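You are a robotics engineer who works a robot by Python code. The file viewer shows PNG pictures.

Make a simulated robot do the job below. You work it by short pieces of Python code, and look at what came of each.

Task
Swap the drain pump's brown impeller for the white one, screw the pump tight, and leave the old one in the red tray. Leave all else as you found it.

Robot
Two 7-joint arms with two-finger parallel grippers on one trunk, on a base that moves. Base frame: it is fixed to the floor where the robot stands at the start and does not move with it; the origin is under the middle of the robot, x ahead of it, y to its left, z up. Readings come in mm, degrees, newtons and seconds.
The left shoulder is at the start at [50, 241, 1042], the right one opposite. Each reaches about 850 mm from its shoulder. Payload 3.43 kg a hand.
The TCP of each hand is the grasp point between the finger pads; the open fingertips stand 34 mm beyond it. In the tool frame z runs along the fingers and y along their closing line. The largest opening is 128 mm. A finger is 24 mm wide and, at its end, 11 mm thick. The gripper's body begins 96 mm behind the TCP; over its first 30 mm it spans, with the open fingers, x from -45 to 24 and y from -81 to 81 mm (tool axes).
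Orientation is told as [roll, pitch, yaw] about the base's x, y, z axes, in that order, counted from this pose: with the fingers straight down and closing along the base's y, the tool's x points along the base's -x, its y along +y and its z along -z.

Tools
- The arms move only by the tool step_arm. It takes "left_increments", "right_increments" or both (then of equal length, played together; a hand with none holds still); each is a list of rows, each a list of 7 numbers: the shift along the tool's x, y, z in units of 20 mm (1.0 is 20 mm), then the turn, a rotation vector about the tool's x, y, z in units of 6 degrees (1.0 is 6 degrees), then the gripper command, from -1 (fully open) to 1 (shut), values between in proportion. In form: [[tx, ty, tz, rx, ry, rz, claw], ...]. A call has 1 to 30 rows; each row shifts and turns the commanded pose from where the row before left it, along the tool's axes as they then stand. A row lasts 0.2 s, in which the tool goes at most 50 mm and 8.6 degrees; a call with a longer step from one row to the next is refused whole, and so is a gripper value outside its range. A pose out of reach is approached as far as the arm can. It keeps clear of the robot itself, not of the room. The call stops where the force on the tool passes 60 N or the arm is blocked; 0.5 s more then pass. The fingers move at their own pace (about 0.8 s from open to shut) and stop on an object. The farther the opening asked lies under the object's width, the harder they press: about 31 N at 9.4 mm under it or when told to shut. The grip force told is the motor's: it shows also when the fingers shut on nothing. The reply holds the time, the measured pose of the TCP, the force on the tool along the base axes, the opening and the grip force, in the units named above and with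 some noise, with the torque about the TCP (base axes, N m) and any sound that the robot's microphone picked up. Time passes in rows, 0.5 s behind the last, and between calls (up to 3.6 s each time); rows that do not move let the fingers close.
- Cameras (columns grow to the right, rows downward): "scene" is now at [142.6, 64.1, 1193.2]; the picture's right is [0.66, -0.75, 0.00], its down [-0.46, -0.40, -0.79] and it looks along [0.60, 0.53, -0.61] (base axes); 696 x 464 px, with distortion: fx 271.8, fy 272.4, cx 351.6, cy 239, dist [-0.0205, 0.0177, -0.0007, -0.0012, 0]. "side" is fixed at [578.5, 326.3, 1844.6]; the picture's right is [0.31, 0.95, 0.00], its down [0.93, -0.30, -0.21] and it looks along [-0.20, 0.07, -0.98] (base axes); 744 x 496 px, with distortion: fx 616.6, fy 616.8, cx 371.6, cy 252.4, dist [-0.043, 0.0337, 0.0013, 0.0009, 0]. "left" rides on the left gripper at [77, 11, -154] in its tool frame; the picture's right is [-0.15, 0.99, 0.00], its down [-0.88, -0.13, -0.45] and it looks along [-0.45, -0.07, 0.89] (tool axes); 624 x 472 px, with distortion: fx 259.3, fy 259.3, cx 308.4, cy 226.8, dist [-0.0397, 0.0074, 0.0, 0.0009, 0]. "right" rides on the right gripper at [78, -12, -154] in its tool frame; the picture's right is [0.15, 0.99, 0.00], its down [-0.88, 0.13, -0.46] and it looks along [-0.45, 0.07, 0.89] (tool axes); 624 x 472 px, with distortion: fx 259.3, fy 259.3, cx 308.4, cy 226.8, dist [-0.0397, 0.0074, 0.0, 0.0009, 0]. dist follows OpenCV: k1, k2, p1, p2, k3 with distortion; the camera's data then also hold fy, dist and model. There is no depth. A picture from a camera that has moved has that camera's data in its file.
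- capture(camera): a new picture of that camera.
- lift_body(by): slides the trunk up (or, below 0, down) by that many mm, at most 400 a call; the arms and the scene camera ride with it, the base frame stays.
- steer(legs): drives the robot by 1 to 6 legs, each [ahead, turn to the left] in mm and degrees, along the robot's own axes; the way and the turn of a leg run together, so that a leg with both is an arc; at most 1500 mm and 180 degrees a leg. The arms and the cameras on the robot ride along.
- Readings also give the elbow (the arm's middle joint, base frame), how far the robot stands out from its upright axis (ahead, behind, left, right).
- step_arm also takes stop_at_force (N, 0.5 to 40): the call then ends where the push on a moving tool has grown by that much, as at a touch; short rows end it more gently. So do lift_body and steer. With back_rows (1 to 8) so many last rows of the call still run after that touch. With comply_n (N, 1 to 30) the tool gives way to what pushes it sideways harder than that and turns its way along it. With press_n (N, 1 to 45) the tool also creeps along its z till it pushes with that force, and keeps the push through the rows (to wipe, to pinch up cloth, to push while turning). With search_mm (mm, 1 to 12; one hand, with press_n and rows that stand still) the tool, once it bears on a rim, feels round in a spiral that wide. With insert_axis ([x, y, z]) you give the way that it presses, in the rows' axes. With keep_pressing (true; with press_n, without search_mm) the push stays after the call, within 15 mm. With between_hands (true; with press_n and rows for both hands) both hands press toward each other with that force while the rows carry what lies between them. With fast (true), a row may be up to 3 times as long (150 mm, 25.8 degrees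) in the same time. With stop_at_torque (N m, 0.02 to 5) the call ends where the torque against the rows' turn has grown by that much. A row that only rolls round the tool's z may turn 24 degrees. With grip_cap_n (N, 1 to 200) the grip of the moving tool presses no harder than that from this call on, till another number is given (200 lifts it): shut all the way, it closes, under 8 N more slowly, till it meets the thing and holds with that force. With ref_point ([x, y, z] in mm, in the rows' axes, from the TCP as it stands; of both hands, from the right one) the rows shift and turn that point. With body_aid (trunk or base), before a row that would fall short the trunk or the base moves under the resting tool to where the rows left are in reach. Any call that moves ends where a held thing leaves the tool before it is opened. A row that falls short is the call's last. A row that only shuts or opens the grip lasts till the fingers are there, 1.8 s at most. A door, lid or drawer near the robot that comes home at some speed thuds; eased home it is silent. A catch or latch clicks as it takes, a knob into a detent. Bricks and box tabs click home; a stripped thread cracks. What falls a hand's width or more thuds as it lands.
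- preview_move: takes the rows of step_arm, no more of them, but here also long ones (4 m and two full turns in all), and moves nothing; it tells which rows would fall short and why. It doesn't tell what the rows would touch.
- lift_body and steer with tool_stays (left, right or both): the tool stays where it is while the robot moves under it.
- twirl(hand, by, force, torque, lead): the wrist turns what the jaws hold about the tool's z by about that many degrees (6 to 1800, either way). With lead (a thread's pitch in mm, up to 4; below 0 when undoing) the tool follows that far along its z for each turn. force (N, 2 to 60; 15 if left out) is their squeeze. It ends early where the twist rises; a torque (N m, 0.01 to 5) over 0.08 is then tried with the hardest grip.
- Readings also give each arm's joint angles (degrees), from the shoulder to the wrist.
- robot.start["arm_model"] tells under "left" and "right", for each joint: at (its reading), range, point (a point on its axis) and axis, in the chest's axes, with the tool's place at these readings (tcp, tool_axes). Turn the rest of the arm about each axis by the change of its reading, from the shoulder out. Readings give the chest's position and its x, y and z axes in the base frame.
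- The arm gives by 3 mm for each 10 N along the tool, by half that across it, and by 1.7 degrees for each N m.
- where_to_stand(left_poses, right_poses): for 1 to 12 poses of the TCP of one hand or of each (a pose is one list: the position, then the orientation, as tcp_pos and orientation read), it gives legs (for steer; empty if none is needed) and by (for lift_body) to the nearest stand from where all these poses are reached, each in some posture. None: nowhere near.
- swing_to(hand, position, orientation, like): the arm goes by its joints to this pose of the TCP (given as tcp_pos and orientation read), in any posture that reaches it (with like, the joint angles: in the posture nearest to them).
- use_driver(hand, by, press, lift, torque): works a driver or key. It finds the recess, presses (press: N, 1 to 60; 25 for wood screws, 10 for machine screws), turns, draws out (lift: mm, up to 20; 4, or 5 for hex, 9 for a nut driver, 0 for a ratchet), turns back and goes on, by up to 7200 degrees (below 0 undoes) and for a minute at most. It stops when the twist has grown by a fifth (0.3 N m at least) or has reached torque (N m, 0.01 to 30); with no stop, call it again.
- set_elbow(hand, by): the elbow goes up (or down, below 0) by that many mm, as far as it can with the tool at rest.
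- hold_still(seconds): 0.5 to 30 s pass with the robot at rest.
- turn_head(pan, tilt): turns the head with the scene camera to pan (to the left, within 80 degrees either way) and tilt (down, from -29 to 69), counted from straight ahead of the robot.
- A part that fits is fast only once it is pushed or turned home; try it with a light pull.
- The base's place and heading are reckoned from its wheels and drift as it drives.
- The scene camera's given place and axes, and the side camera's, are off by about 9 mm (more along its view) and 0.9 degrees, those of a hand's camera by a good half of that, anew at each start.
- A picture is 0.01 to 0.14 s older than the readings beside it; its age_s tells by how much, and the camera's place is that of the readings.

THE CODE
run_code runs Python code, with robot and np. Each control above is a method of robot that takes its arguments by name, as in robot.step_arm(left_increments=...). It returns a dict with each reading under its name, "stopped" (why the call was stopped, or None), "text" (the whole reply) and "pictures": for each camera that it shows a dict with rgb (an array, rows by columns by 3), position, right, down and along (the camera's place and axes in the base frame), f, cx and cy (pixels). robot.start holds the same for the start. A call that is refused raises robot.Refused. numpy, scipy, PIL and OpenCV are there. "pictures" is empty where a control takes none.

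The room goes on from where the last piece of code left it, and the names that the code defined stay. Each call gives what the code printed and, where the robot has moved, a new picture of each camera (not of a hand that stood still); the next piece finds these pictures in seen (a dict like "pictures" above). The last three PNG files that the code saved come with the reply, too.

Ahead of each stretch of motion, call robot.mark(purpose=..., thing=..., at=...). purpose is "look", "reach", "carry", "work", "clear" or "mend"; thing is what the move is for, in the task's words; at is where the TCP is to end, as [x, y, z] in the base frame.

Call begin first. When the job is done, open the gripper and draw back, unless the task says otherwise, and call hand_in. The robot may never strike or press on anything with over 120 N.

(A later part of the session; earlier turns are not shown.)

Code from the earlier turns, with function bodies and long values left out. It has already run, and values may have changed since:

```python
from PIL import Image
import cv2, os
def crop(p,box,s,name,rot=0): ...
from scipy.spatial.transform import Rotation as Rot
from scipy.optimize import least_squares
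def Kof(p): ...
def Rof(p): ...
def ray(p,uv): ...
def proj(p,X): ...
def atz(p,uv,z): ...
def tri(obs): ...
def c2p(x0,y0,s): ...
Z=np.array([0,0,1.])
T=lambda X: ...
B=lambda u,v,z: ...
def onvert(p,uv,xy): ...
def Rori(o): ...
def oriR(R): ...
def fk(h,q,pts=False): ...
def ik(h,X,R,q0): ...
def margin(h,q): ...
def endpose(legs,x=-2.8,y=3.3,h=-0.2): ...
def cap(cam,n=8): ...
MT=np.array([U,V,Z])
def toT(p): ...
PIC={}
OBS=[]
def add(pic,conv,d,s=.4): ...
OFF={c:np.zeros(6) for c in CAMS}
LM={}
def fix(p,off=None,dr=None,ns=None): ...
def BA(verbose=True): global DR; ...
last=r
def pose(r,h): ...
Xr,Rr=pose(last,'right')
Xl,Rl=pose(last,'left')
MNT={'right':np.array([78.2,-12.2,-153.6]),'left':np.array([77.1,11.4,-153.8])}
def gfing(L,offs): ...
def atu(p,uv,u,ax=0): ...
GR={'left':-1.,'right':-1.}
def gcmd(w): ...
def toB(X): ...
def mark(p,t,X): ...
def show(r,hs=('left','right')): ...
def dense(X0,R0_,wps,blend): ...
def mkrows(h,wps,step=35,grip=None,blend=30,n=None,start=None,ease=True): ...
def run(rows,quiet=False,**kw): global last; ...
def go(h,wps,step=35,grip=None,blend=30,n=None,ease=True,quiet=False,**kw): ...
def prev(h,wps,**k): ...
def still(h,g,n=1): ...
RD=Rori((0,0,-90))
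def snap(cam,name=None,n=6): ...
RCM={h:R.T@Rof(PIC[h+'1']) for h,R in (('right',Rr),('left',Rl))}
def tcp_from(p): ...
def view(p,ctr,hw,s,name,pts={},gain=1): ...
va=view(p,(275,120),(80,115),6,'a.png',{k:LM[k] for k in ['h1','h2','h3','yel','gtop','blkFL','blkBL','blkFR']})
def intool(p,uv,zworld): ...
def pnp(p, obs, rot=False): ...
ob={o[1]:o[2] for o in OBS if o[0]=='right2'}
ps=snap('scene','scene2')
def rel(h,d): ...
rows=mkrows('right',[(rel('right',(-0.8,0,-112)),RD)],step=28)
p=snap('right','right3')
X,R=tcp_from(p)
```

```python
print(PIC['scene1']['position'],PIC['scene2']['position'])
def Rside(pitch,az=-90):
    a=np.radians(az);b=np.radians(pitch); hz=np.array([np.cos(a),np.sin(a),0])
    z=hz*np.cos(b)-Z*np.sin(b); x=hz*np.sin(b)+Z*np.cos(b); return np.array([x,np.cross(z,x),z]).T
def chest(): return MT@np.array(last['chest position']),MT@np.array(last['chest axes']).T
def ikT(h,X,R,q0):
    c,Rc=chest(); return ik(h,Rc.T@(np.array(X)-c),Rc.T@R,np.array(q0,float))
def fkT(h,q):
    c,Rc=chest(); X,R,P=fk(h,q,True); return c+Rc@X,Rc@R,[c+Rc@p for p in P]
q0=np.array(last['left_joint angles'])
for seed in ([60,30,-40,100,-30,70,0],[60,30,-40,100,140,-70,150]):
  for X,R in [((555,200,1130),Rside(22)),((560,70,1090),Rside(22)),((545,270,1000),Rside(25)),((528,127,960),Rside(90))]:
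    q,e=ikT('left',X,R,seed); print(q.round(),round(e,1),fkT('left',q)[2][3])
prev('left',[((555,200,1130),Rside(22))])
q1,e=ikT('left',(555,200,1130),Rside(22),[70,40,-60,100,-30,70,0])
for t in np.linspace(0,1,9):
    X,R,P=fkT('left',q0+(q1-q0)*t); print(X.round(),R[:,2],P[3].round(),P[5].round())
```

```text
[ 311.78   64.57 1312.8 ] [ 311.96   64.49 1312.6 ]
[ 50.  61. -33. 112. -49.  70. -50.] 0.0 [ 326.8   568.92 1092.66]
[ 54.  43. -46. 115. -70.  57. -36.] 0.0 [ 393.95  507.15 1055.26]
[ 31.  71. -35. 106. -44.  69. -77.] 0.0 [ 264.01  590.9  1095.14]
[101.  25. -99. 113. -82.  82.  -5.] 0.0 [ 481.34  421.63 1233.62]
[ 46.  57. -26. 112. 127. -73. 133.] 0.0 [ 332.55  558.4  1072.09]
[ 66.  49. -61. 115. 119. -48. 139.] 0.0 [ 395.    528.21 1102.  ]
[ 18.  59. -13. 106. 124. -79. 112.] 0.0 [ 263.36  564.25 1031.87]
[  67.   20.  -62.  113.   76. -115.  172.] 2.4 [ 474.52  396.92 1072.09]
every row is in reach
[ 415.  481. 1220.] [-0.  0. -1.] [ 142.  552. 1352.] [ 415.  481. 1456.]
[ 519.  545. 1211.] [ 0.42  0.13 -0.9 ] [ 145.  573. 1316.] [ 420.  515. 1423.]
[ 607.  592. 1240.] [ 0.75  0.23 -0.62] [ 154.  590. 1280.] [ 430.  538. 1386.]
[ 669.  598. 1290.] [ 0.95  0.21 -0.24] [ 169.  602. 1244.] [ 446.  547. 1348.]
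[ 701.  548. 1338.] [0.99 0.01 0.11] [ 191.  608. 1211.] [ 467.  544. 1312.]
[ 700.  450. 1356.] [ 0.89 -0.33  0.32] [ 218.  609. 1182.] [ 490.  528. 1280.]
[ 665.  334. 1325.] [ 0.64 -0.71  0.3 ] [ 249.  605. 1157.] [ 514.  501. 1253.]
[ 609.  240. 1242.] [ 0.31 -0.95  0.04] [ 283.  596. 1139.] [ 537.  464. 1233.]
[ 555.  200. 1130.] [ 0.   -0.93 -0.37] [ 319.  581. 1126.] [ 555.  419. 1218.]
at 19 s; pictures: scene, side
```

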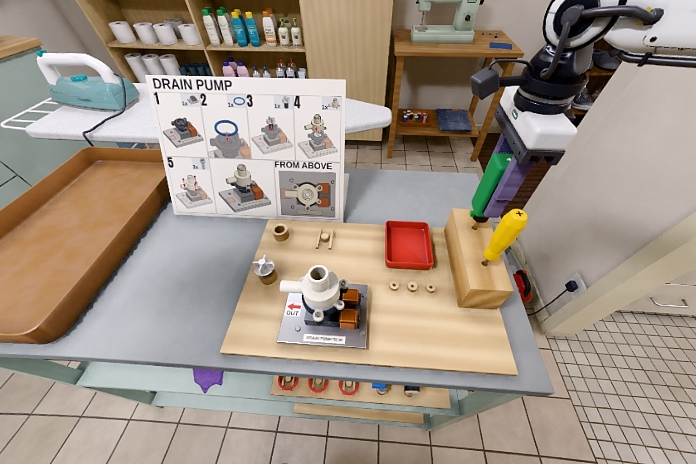

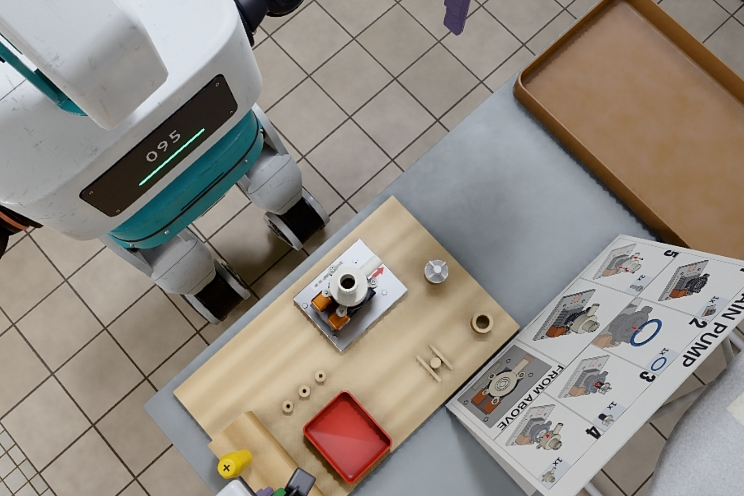

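```python
def prevlong(h,poses):
    X,R=pose(last,h); rows=[]
    for X1,R1 in poses:
        X1=np.array(X1,float); rows.append([float(x) for x in np.r_[R.T@(X1-X)/20,np.degrees(Rot.from_matrix(R.T@R1).as_rotvec())/6,GR[h]]]); X,R=X1,R1
    print(robot.preview_move(**{h+'_increments':rows})['text'])
for yaw in (0,45,60,90):
    Ry=Rori((0,0,yaw)); print(yaw)
    prevlong('left',[((555,200,1110),Rside(22)),((555,110,1080),Rside(22)),((545,270,1000),Rside(25)),((528,127,1030),Ry),((528,127,950),Ry),((704,151,1030),Ry),((704,151,880),Ry),((528,127,1000),Ry),((660,-20,1000),Ry),((660,-20,890),Ry),((598,251,1000),Ry),((598,251,900),Ry)])
prevlong('right',[((696,-152,1085),RD),((560,60,1120),RD),((547,94,1070),RD),((547,160,1150),RD),((490,127,1150),RD),((490,127,1060),RD),((593,-68,980),RD),((560,60,1120),Rori((0,0,0))),((560,60,1120),Rori((0,0,60)))])
```

```text
0
left hand would fall short: row 2, 3, 4, 5, 6, 7, 8, 9, 10, 11 (row 2: joint 1, 5 at its end (1 is at the shoulder); short by 37.0 mm and 1.0 degrees; another posture of the arm reaches the last pose; with body_aid the robot looks for a place from which the rows are in reach)
45
left hand would fall short: row 2, 3, 4, 5, 6, 7, 8, 9, 10, 11 (row 2: joint 1, 5 at its end (1 is at the shoulder); short by 37.0 mm and 1.0 degrees; another posture of the arm reaches the last pose; with body_aid the robot looks for a place from which the rows are in reach)
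60
left hand would fall short: row 2, 3, 4, 5, 6, 7, 8, 9, 10, 11 (row 2: joint 1, 5 at its end (1 is at the shoulder); short by 37.0 mm and 1.0 degrees; another posture of the arm reaches the last pose; with body_aid the robot looks for a place from which the rows are in reach)
90
left hand would fall short: row 2, 3, 4, 5, 6, 7, 8, 9, 10, 11 (row 2: joint 1, 5 at its end (1 is at the shoulder); short by 37.0 mm and 1.0 degrees; another posture of the arm reaches the last pose; with body_aid the robot looks for a place from which the rows are in reach)
every row is in reach
at 19 s; pictures: scene, side
```

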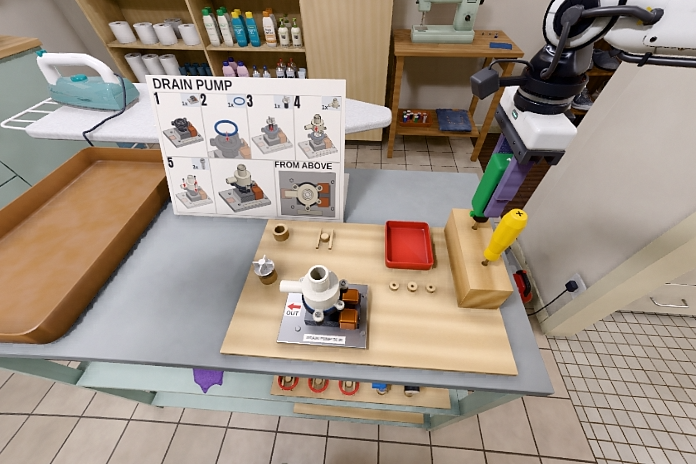

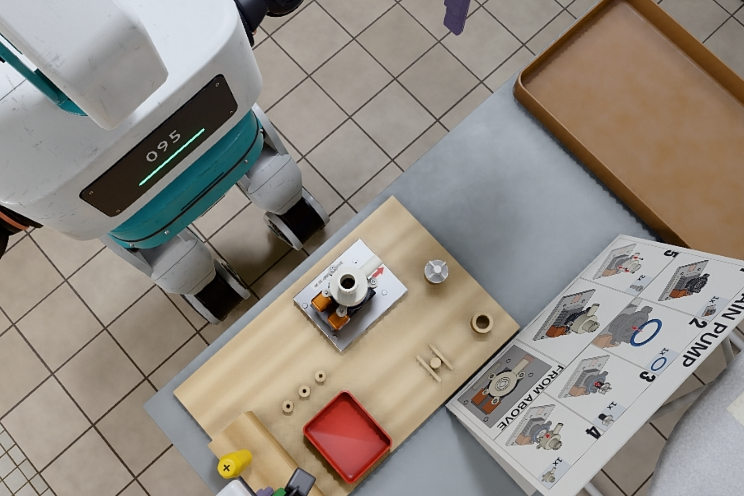

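```python
XL=(555,190,1110); RL=Rside(22)
q1,e=ikT('left',XL,RL,[60,55,-45,112,-50,62,-48]); print(q1)
mark('reach',"the screwdriver's direction bar",XL)
try:
    r=robot.swing_to(hand='left',position=toB(XL),orientation=[float(x) for x in oriR(MT.T@RL)],like=[float(x) for x in q1]); last=r; show(r)
except robot.Refused as e: print('refused',e)
```

```text
[ 55.52  64.6  -44.74 112.72 -45.13  63.21 -55.34]
t 24.1 stopped: None
left [ 555.4  190.2 1109.5] [ 0.1 68.1 90.2] F [ 0.7 -0.1  0. ] M [-0.    0.01  0.03] w 128.0 0.1 q [ 59.  66. -49. 113. -43.  62. -57.]
right [ 696.2 -151.7  997.8] [  0.1   0.  -90. ] F [-0.1 -0.  -0.3] M [-0.03 -0.01 -0.05] w 42.0 31.1 q [ 106.   37. -105.   82.  -77.   86.  -46.]
   stops so far : 1
at 24 s; pictures: scene, left, side
```

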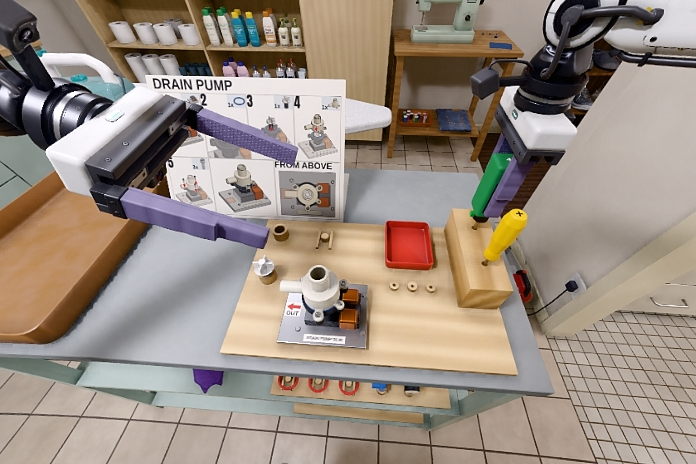

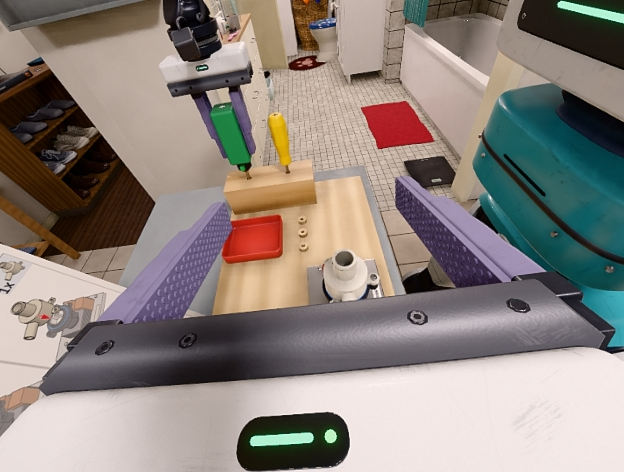

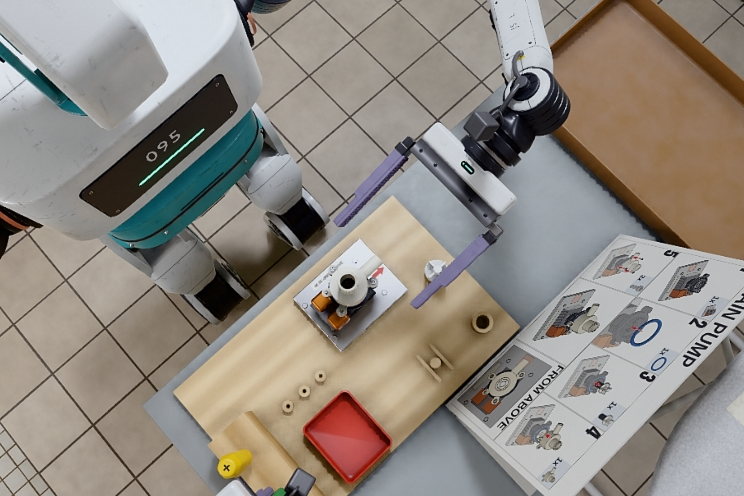

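```python
snap('left','left3')
CMD={'right':(np.array([696.0,-152.2,996.8]),Rori((0.05,0,-89.97))),'left':(np.array(XL,float),RL)}
HOME=CMD['right']
_mk=mkrows
def mkrows(h,wps,step=35,grip=None,blend=30,n=None,start=None,ease=True): return _mk(h,wps,step,grip,blend,n,CMD[h] if start is None else start,ease)
def adv(P,rows):
    X,R=P
    for w in rows: X=X+R@np.array(w[:3])*20; R=R@Rot.from_rotvec(np.radians(np.array(w[3:6])*6)).as_matrix()
    return X,R
def meas(h,r=None):
    r=last if r is None else r
    X,R=pose(r,h); q=robot.capture(camera=h)['pictures'][h]; X2,R2=tcp_from(dict(toT(q),cam=h))
    return (X+X2)/2,Rot.from_matrix([R,R2]).mean().as_matrix()
LOG=[]
def run(rows,quiet=False,**kw):
    global last
    r=robot.step_arm(**{h+'_increments':v for h,v in rows.items()},**kw); last=r
    for h,v in rows.items():
        GR[h]=v[-1][6]; m=meas(h)
        if r['stopped'] or any(k in kw for k in('press_n','comply_n')): CMD[h]=m
        else:
            CMD[h]=adv(CMD[h],v); d=m[0]-CMD[h][0]; LOG.append((h,CMD[h][0],d))
            print(h,'cmd',CMD[h][0].round(1),'meas-cmd',d.round(1),np.degrees(Rot.from_matrix(m[1]@CMD[h][1].T).as_rotvec()).round(2))
    if not quiet: show(r,list(rows))
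    return r
def rel(h,d): return CMD[h][0]+np.array(d,float)
mark('carry','electric screwdriver',(555,70,1135))
rr=mkrows('right',[(rel('right',(0,0,100)),RD),((555,70,1135),RD)],step=30,blend=25)
rl=mkrows('left',[((555,160,1084),RL)],n=len(rr),grip=gcmd(0))
run({'right':rr,'left':rl})
```

```text
right cmd [ 555.   70. 1135.] meas-cmd [0.3 0.7 0.7] [ 0.08 -0.26  0.04]
left cmd [ 555.  160. 1084.] meas-cmd [ 1.1  1.4 -0.7] [-0.03  0.12  0.09]
t 27.5 stopped: None
right [ 555.6   71.5 1135.7] [  0.3   0.  -90. ] F [-0.2  1.4 -3.3] M [-0.03  0.    0.02] w 42.0 31.6 q [122.  11. -95.  88. -59.  93. -12.]
left [ 555.3  161.5 1084.5] [ 0.5 68.1 90.4] F [ 0.4 -0.8 -0.1] M [-0.01 -0.02  0.  ] w 0.2 23.1 q [ 57.  62. -52. 114. -48.  57. -56.]
   left joints allow a turn about the tool's z of : [130.0, -270.0]
   right joints allow a turn about the tool's z of : [220.0, -160.0]
   stops so far : 1
at 27 s; pictures: scene, right, left, side
```

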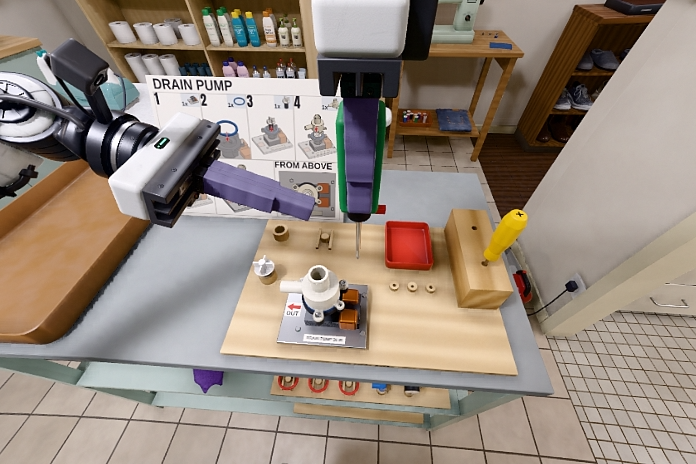

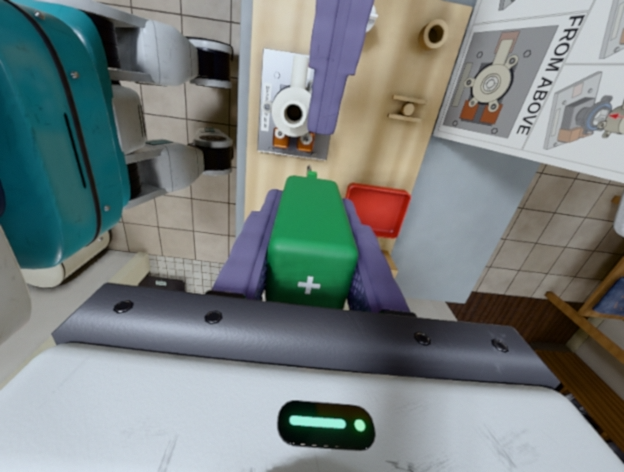

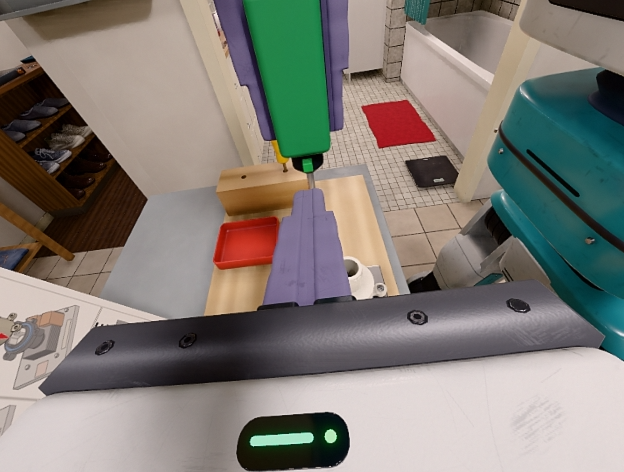

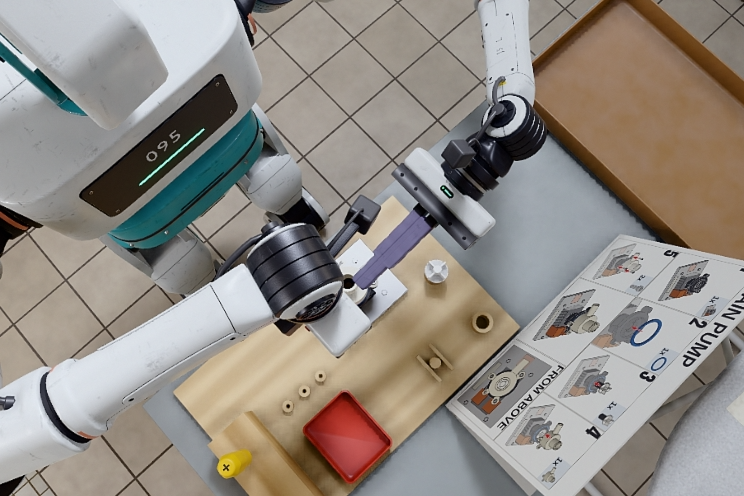

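```python
ps=snap('scene','scene4'); pl=snap('left','left4'); pr=snap('right','right4')
va=view(ps,(360,215),(45,55),12,'a.png',gain=1.3)
vb=view(pl,(305,150),(45,50),12,'b.png',gain=1.3)
vc=view(pr,(310,135),(60,60),10,'c.png',{k:LM[k] for k in ['inlet','sF','sR','pin','plFR','plBR']})
```

```text
a.png c2p (315, 160, 12)
b.png c2p (260, 100, 12)
c.png c2p (250, 75, 10)
at 27 s; pictures: a.png, b.png, c.png
```

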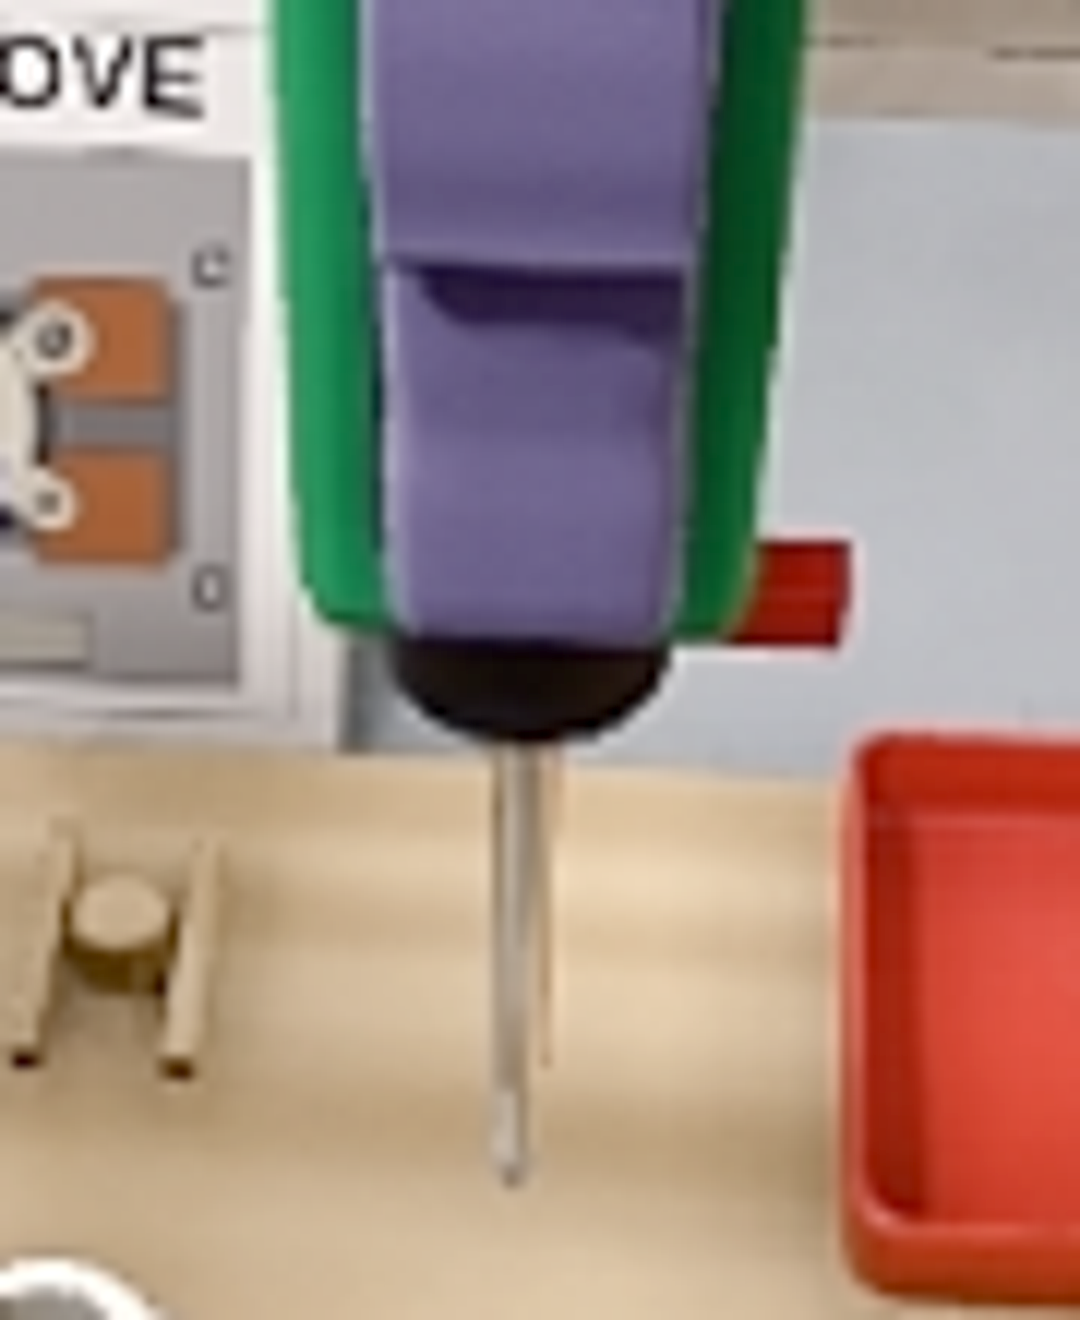

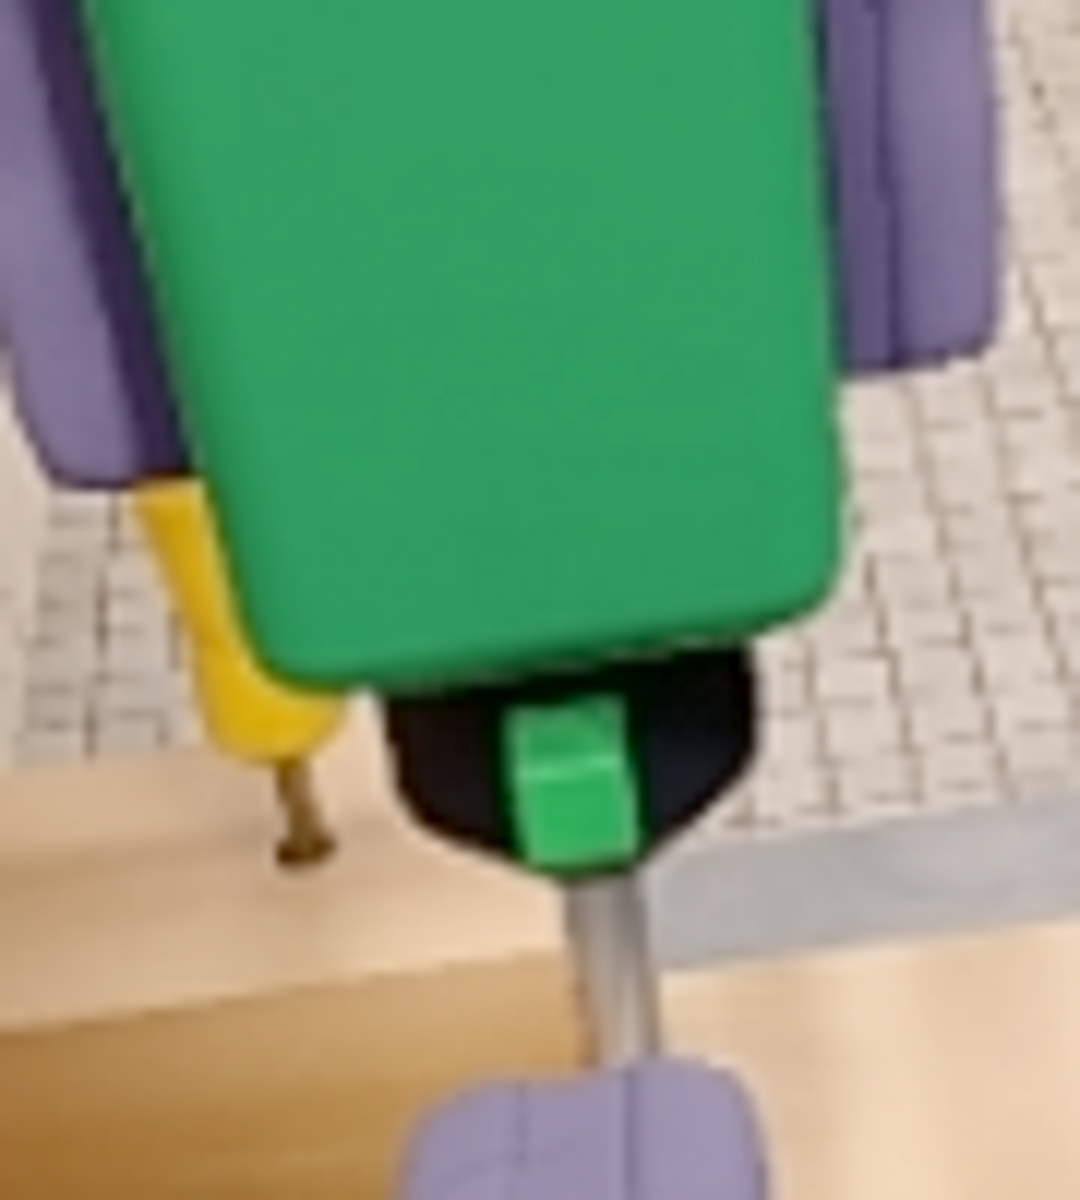

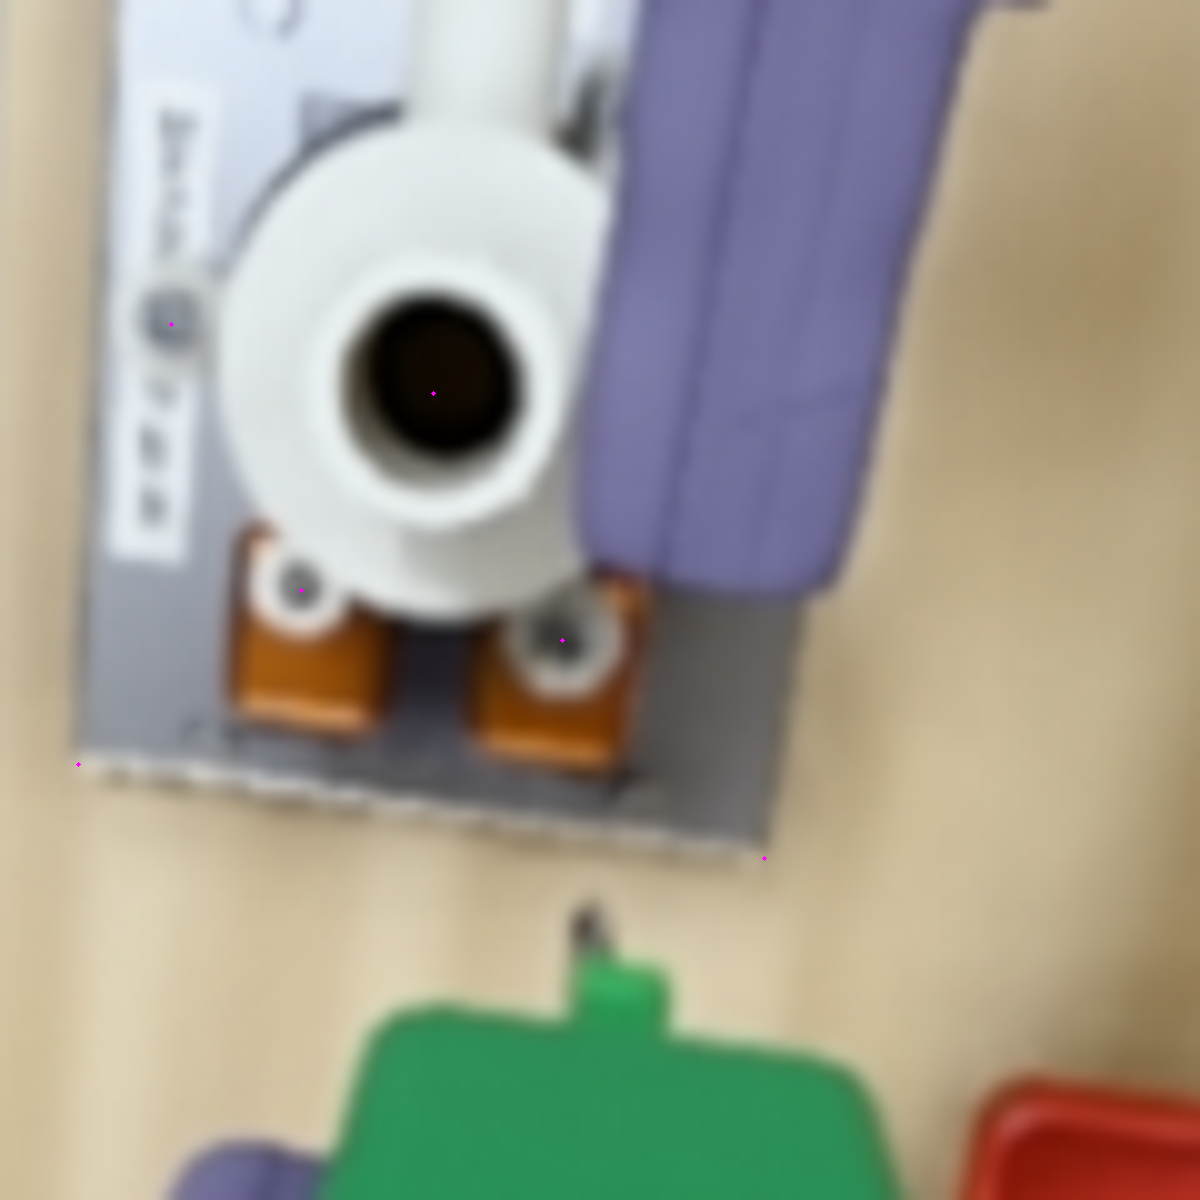

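```python
add('right4',vc,{'inlet':(432,391),'sF':(168,321),'sR':(560,638),'pin':(299,585),'plFR':(76,757),'plBR':(768,850)})
XR,RR=CMD['right']; XR=XR+[.3,.4,.4]
def cam_at(p,X,R):
    q=dict(p); Rc=R@RCM[p['cam']]; q.update(position=X+R@MNT[p['cam']],right=Rc[:,0],down=Rc[:,1],along=Rc[:,2]); return q
prr=fix(cam_at(pr,XR,RR))
tip,e=tri([(fix(ps),np.array(va(511,1188))),(prr,np.array(vc(590,900)))]); print('tip',tip,e,RR.T@(tip-XR))
print('tip scene at u',RR.T@(atu(fix(ps),va(511,1188),XR[0])-XR))
for uv,du in [((851,541),4),((851,578),-4),((840,646),-4)]: print('red',RR.T@(atu(fix(ps),va(*uv),XR[0]+du)-XR))
for uv in [(519,772),(627,757),(638,860),(530,873)]: print('green',RR.T@(atu(fix(pl),vb(*uv),XR[1]+22,1)-XR))
g,e=tri([(fix(pl),np.array(vb(584,866))),(prr,np.array(vc(622,960)))]); print(RR.T@(g-XR),e)
print('shaft',RR.T@(atu(fix(pl),vb(622,1040),XR[1],1)-XR))
v3=view(PIC['left3'],(300,200),(100,110),6,'a.png',{k:LM[k] for k in ['inlet','sF','h1','h2','h3','yel','yh','gh','blkFL','blkFR','blkBL','plFR','plBR','bdFR']})
v4=view(pl,(300,225),(100,80),6,'b.png',{k:LM[k] for k in ['inlet','sF','yh','gh','blkBL','plFR','bdFR']})
```

```text
tip [554.05  72.7  972.89] [array([-0.2,  0.1]), array([0. , 0.2])] [  2.3   -1.25 162.51]
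tip scene at u [  2.11   0.   164.08]
red [-29.74   4.    57.33]
red [-29.43  -4.    54.61]
red [-29.2   -4.    63.82]
green [22.    3.97 55.85]
green [22.   -3.55 55.92]
green [22.   -3.21 64.65]
green [22.    4.5  64.43]
[21.48 -0.1  64.9 ] [array([ 0.9, -0.1]), array([0.9, 0.1])]
shaft [-0.    1.12 99.13]
a.png c2p (200, 90, 6)
b.png c2p (200, 145, 6)
at 27 s; pictures: a.png, b.png
```

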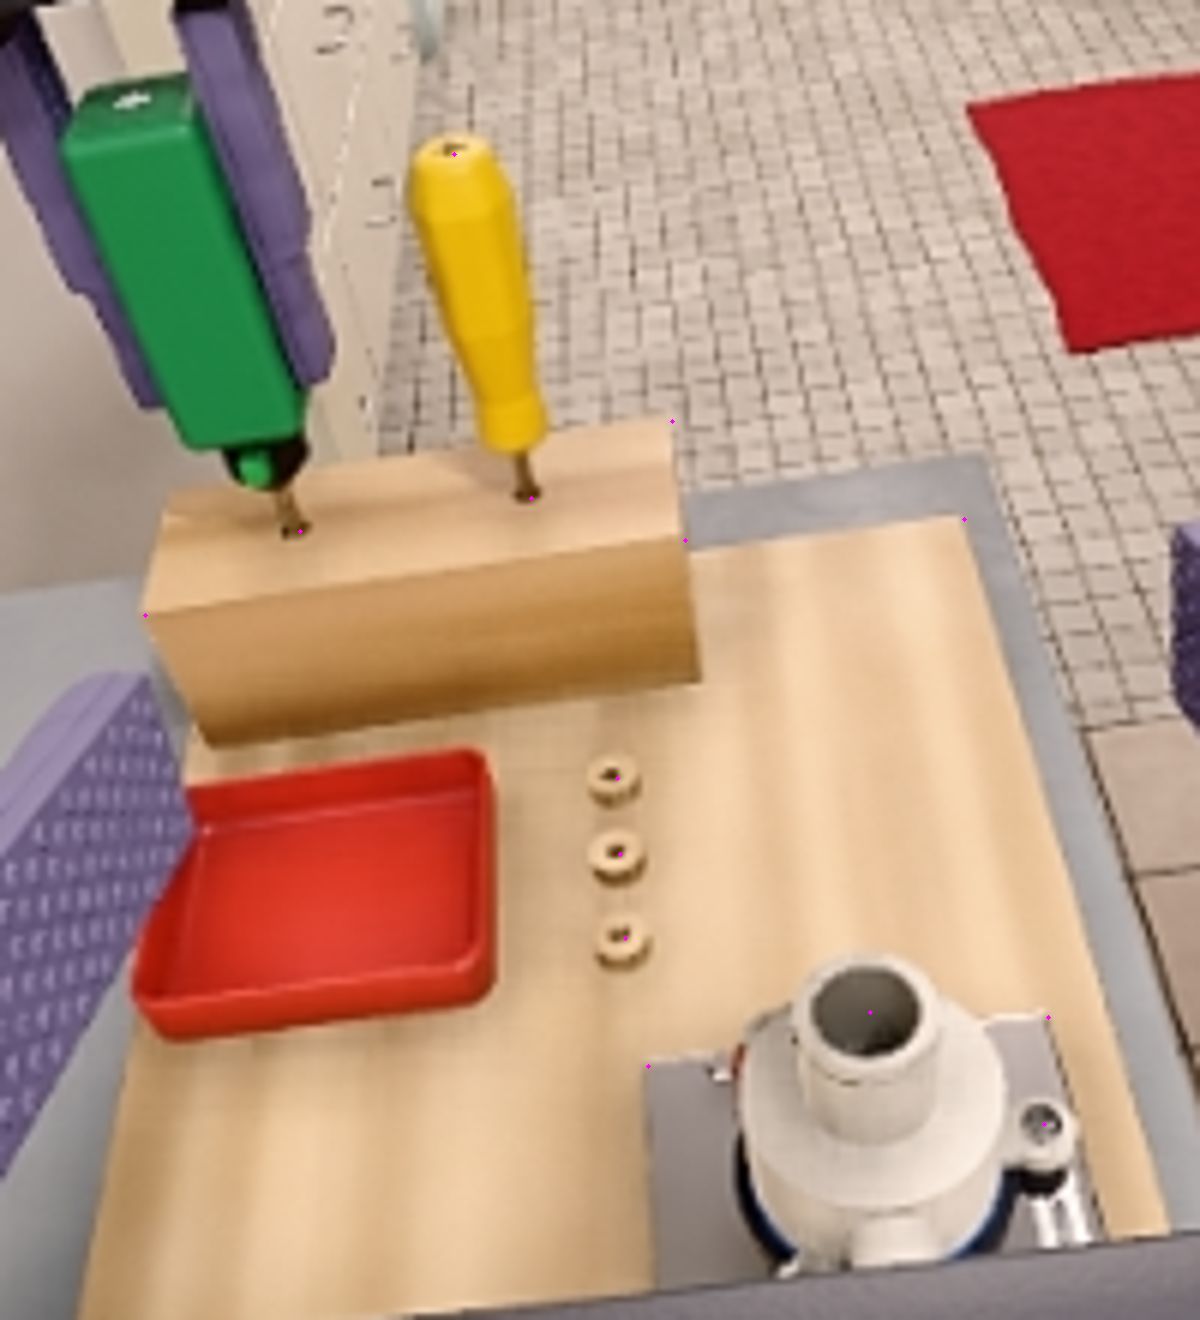

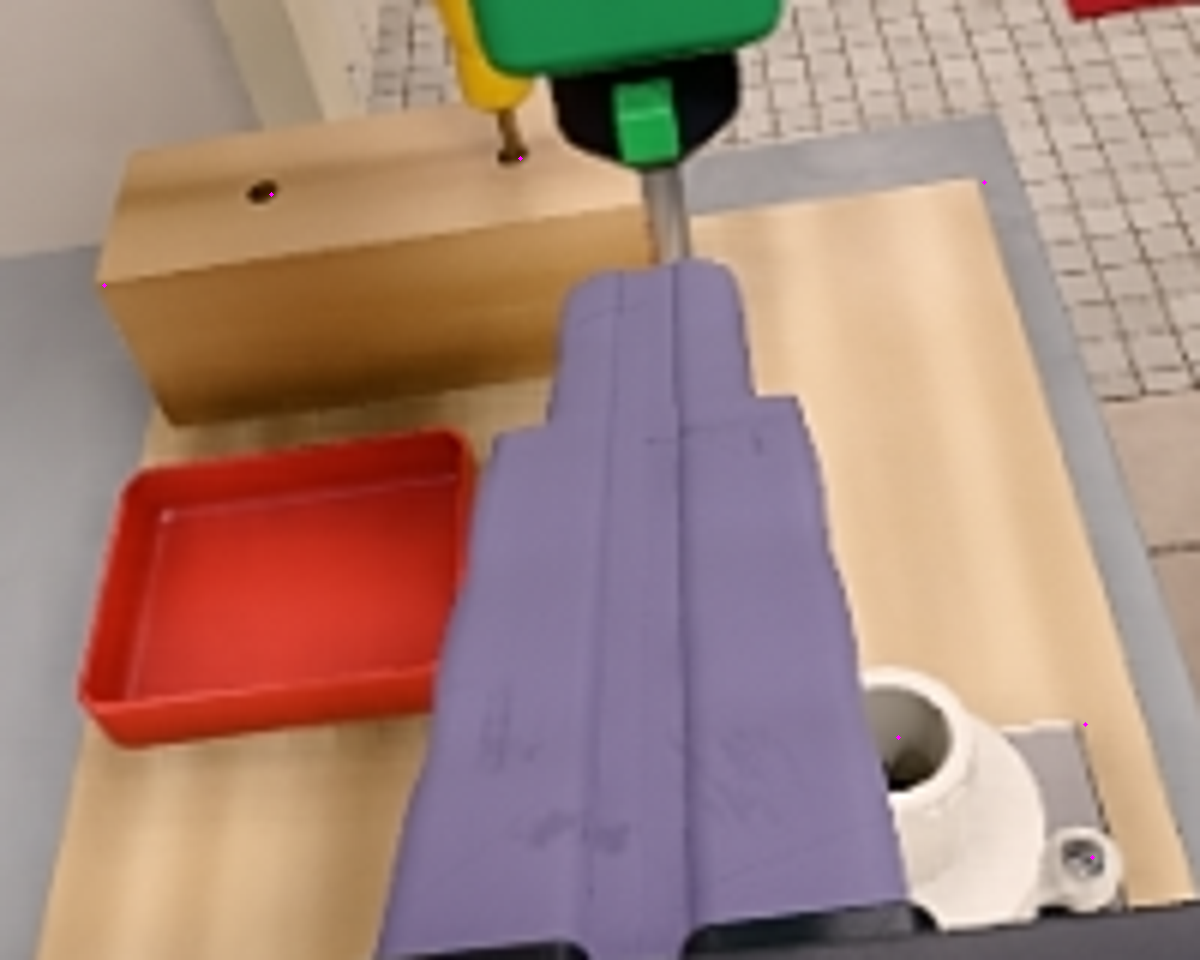

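```python
add('left3',v3,{'inlet':(867,1011),'sF':(1041,1121),'h1':(619,935),'h2':(616,852),'h3':(611,774),'yel':(452,149),'gh':(295,529),'yh':(527,495),'blkFL':(681,535),'blkFR':(668,417),'blkBL':(141,614),'plFR':(1046,1014),'plBR':(644,1064),'bdFR':(961,515)})
add('left4',v4,{'sF':(1081,855),'gh':(263,191),'yh':(513,155),'blkBL':(95,284),'plFR':(1080,721),'bdFR':(979,178)})
RB=Rori((0,0,8))
mark('reach',"the screwdriver's direction bar",(551,95.5,1081))
rr=mkrows('right',[((555,70,1135),RB)],step=42)
n=len(rr)
rl=still('left',gcmd(90),n-8)+mkrows('left',[((551,95.5,1081),RL)],n=8,grip=gcmd(90))
print(robot.preview_move(left_increments=rl,right_increments=rr)['text'])
run({'right':rr,'left':rl})
```

```text
every row is in reach
right cmd [ 555.   70. 1135.] meas-cmd [0.1 1.7 0.1] [-0.23 -0.12 -0.05]
left cmd [ 551.    95.5 1081. ] meas-cmd [ 1.   1.  -0.4] [0.02 0.21 0.11]
t 30.9 stopped: None
right [ 555.9   71.9 1135.5] [-0.3 -0.2  7.9] F [-1.   0.7 -3.2] M [-0.03  0.03  0.03] w 42.0 30.9 q [ 112.   11.  -82.   88.  -69.  103. -105.]
left [ 552.2   96.8 1081.2] [ 0.6 68.1 90.6] F [ 0.2 -0.1  0.1] M [ 0.02 -0.01 -0.02] w 89.8 0.0 q [ 61.  54. -57. 117. -58.  50. -45.]
   left joints allow a turn about the tool's z of : [130.0, -290.0]
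   right joints allow a turn about the tool's z of : [320.0, -70.0]
   stops so far : 1
at 31 s; pictures: scene, right, left, side
```

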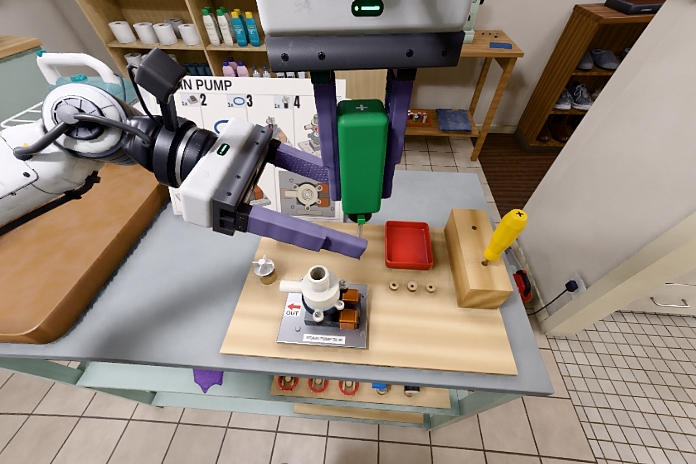

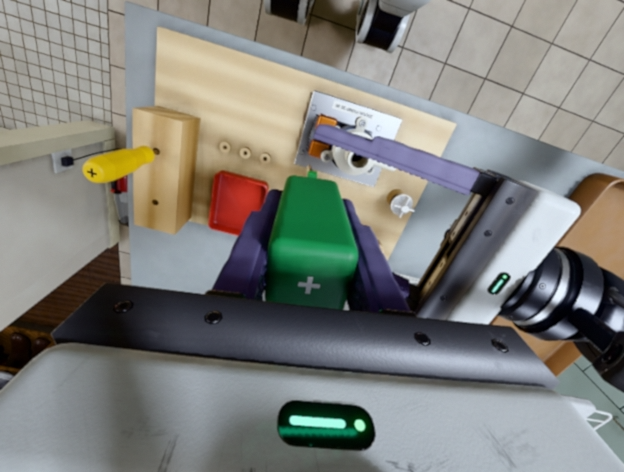

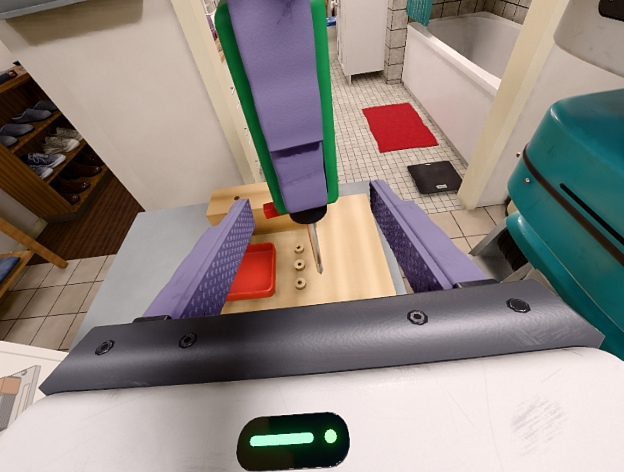

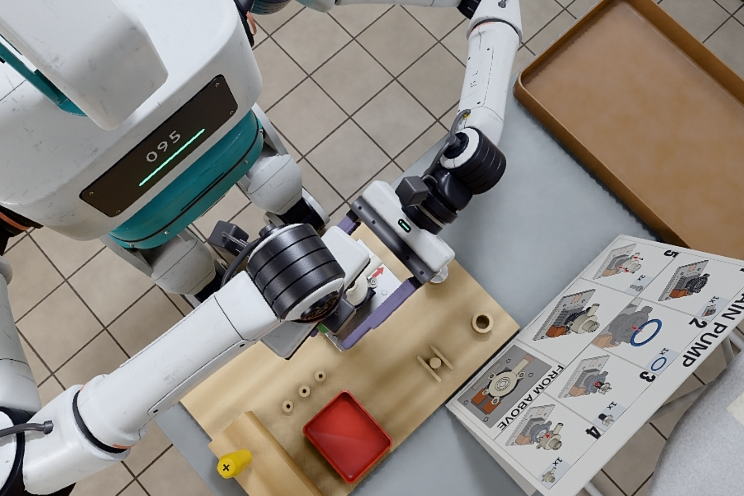

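```python
snap('scene','scene5');snap('left','left5');snap('right','right5'); POSE5=(CMD['right'],CMD['left'],meas('right'),meas('left'))
mark('work',"the screwdriver's direction bar",rel('left',(-21,0,0)))
r=go('left',[(rel('left',(-21,0,0)),None)],n=7,stop_at_force=10)
show(r,['right'])
pl=snap('left'); view(pl,(280,215),(50,45),10,'a.png',gain=1.3)
```

```text
left cmd [ 530.    95.5 1081. ] meas-cmd [ 0.8  1.4 -0.3] [0.01 0.19 0.22]
t 32.6 stopped: None
left [ 530.5   96.4 1080.9] [ 0.4 68.1 90.5] F [-0.1  0.  -0.1] M [-0.   -0.01  0.04] w 89.8 0.0 q [ 60.  56. -57. 122. -59.  48. -44.]
   left joints allow a turn about the tool's z of : [140.0, -290.0]
   heard : click
   stops so far : 1
t 32.6 stopped: None
right [ 553.9   70.4 1135.4] [ 0.1 -0.3  8. ] F [ 0.4 -0.7 -2.9] M [-0.02  0.03  0.02] w 42.0 31.4 q [ 112.   11.  -82.   88.  -69.  102. -105.]
   left joints allow a turn about the tool's z of : [140.0, -290.0]
   heard : click
   stops so far : 1
a.png c2p (230, 170, 10)
at 33 s; pictures: scene, left, side, a.png
```

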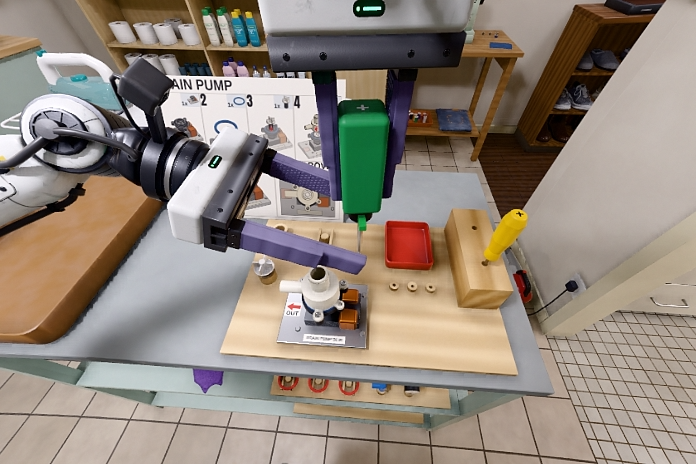

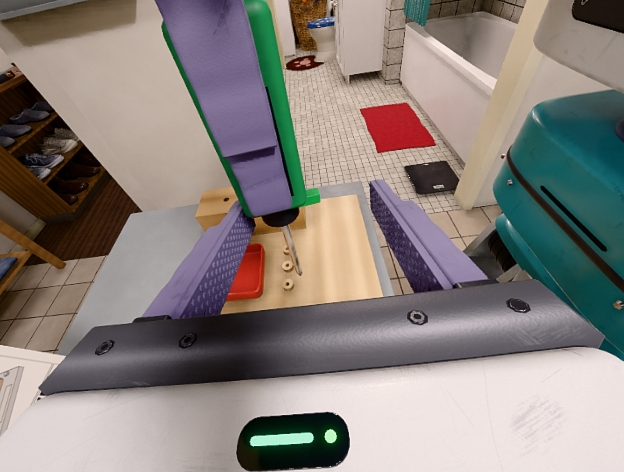

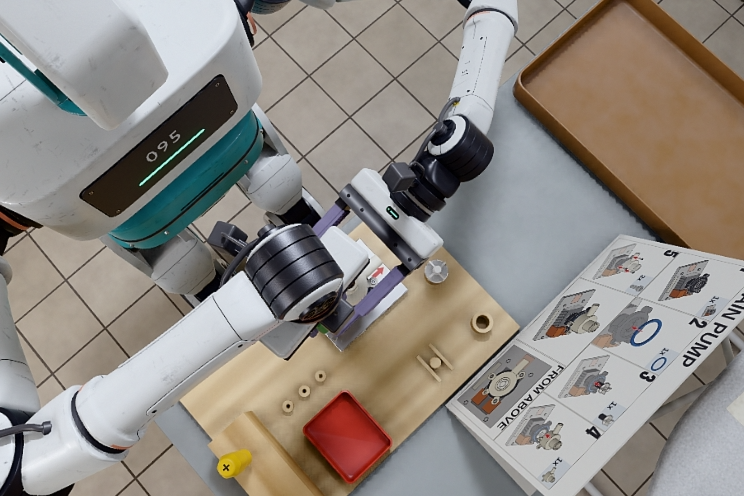

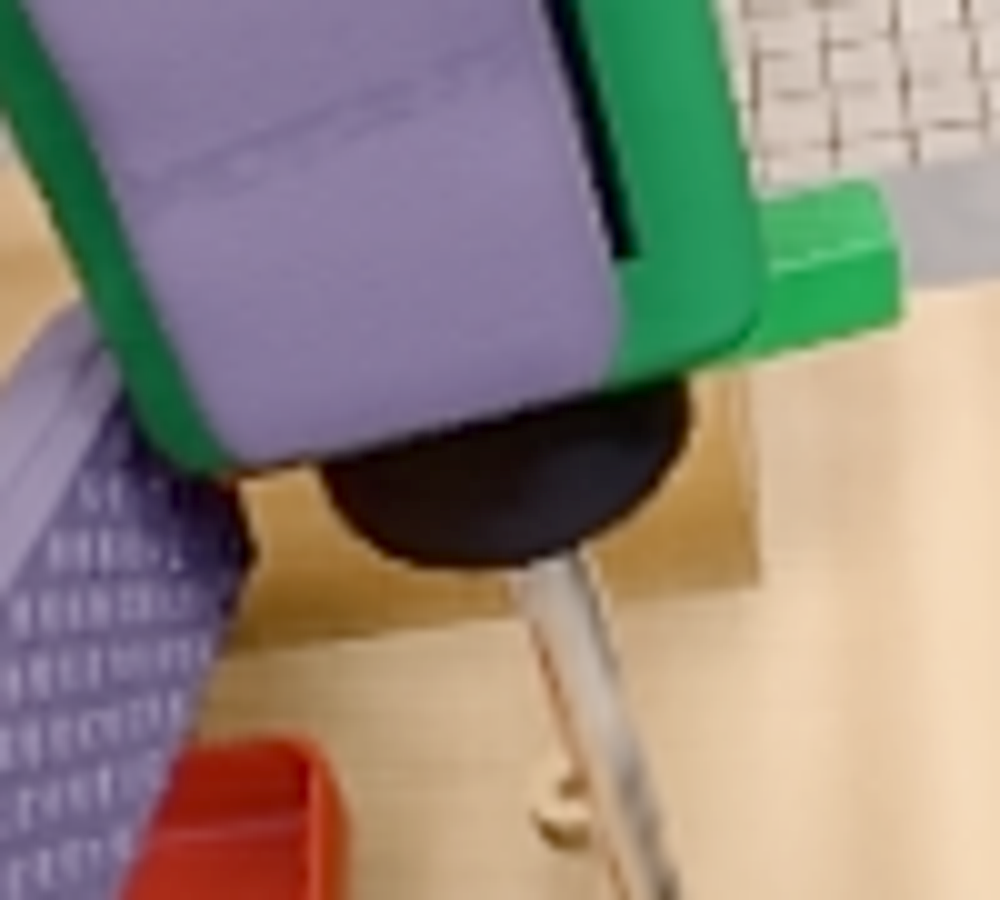

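```python
PIC['left6']=pl
va=view(PIC['left5'],(300,240),(75,60),9,'a.png',{k:LM[k] for k in ['h1','h2','h3','gh','bdFR']})
vb=view(PIC['right5'],(250,150),(170,75),5,'b.png',{k:LM[k] for k in ['h1','h2','h3','gh','yh','yel','plFR','plFL','plBL','plBR','white','sF','b3']})
vc=view(pl,(280,240),(75,60),9,'c.png',{k:LM[k] for k in ['h1','h2','h3','gh','bdFR']})
```

```text
a.png c2p (225, 180, 9)
b.png c2p (80, 75, 5)
c.png c2p (205, 180, 9)
at 33 s; pictures: a.png, b.png, c.png
```

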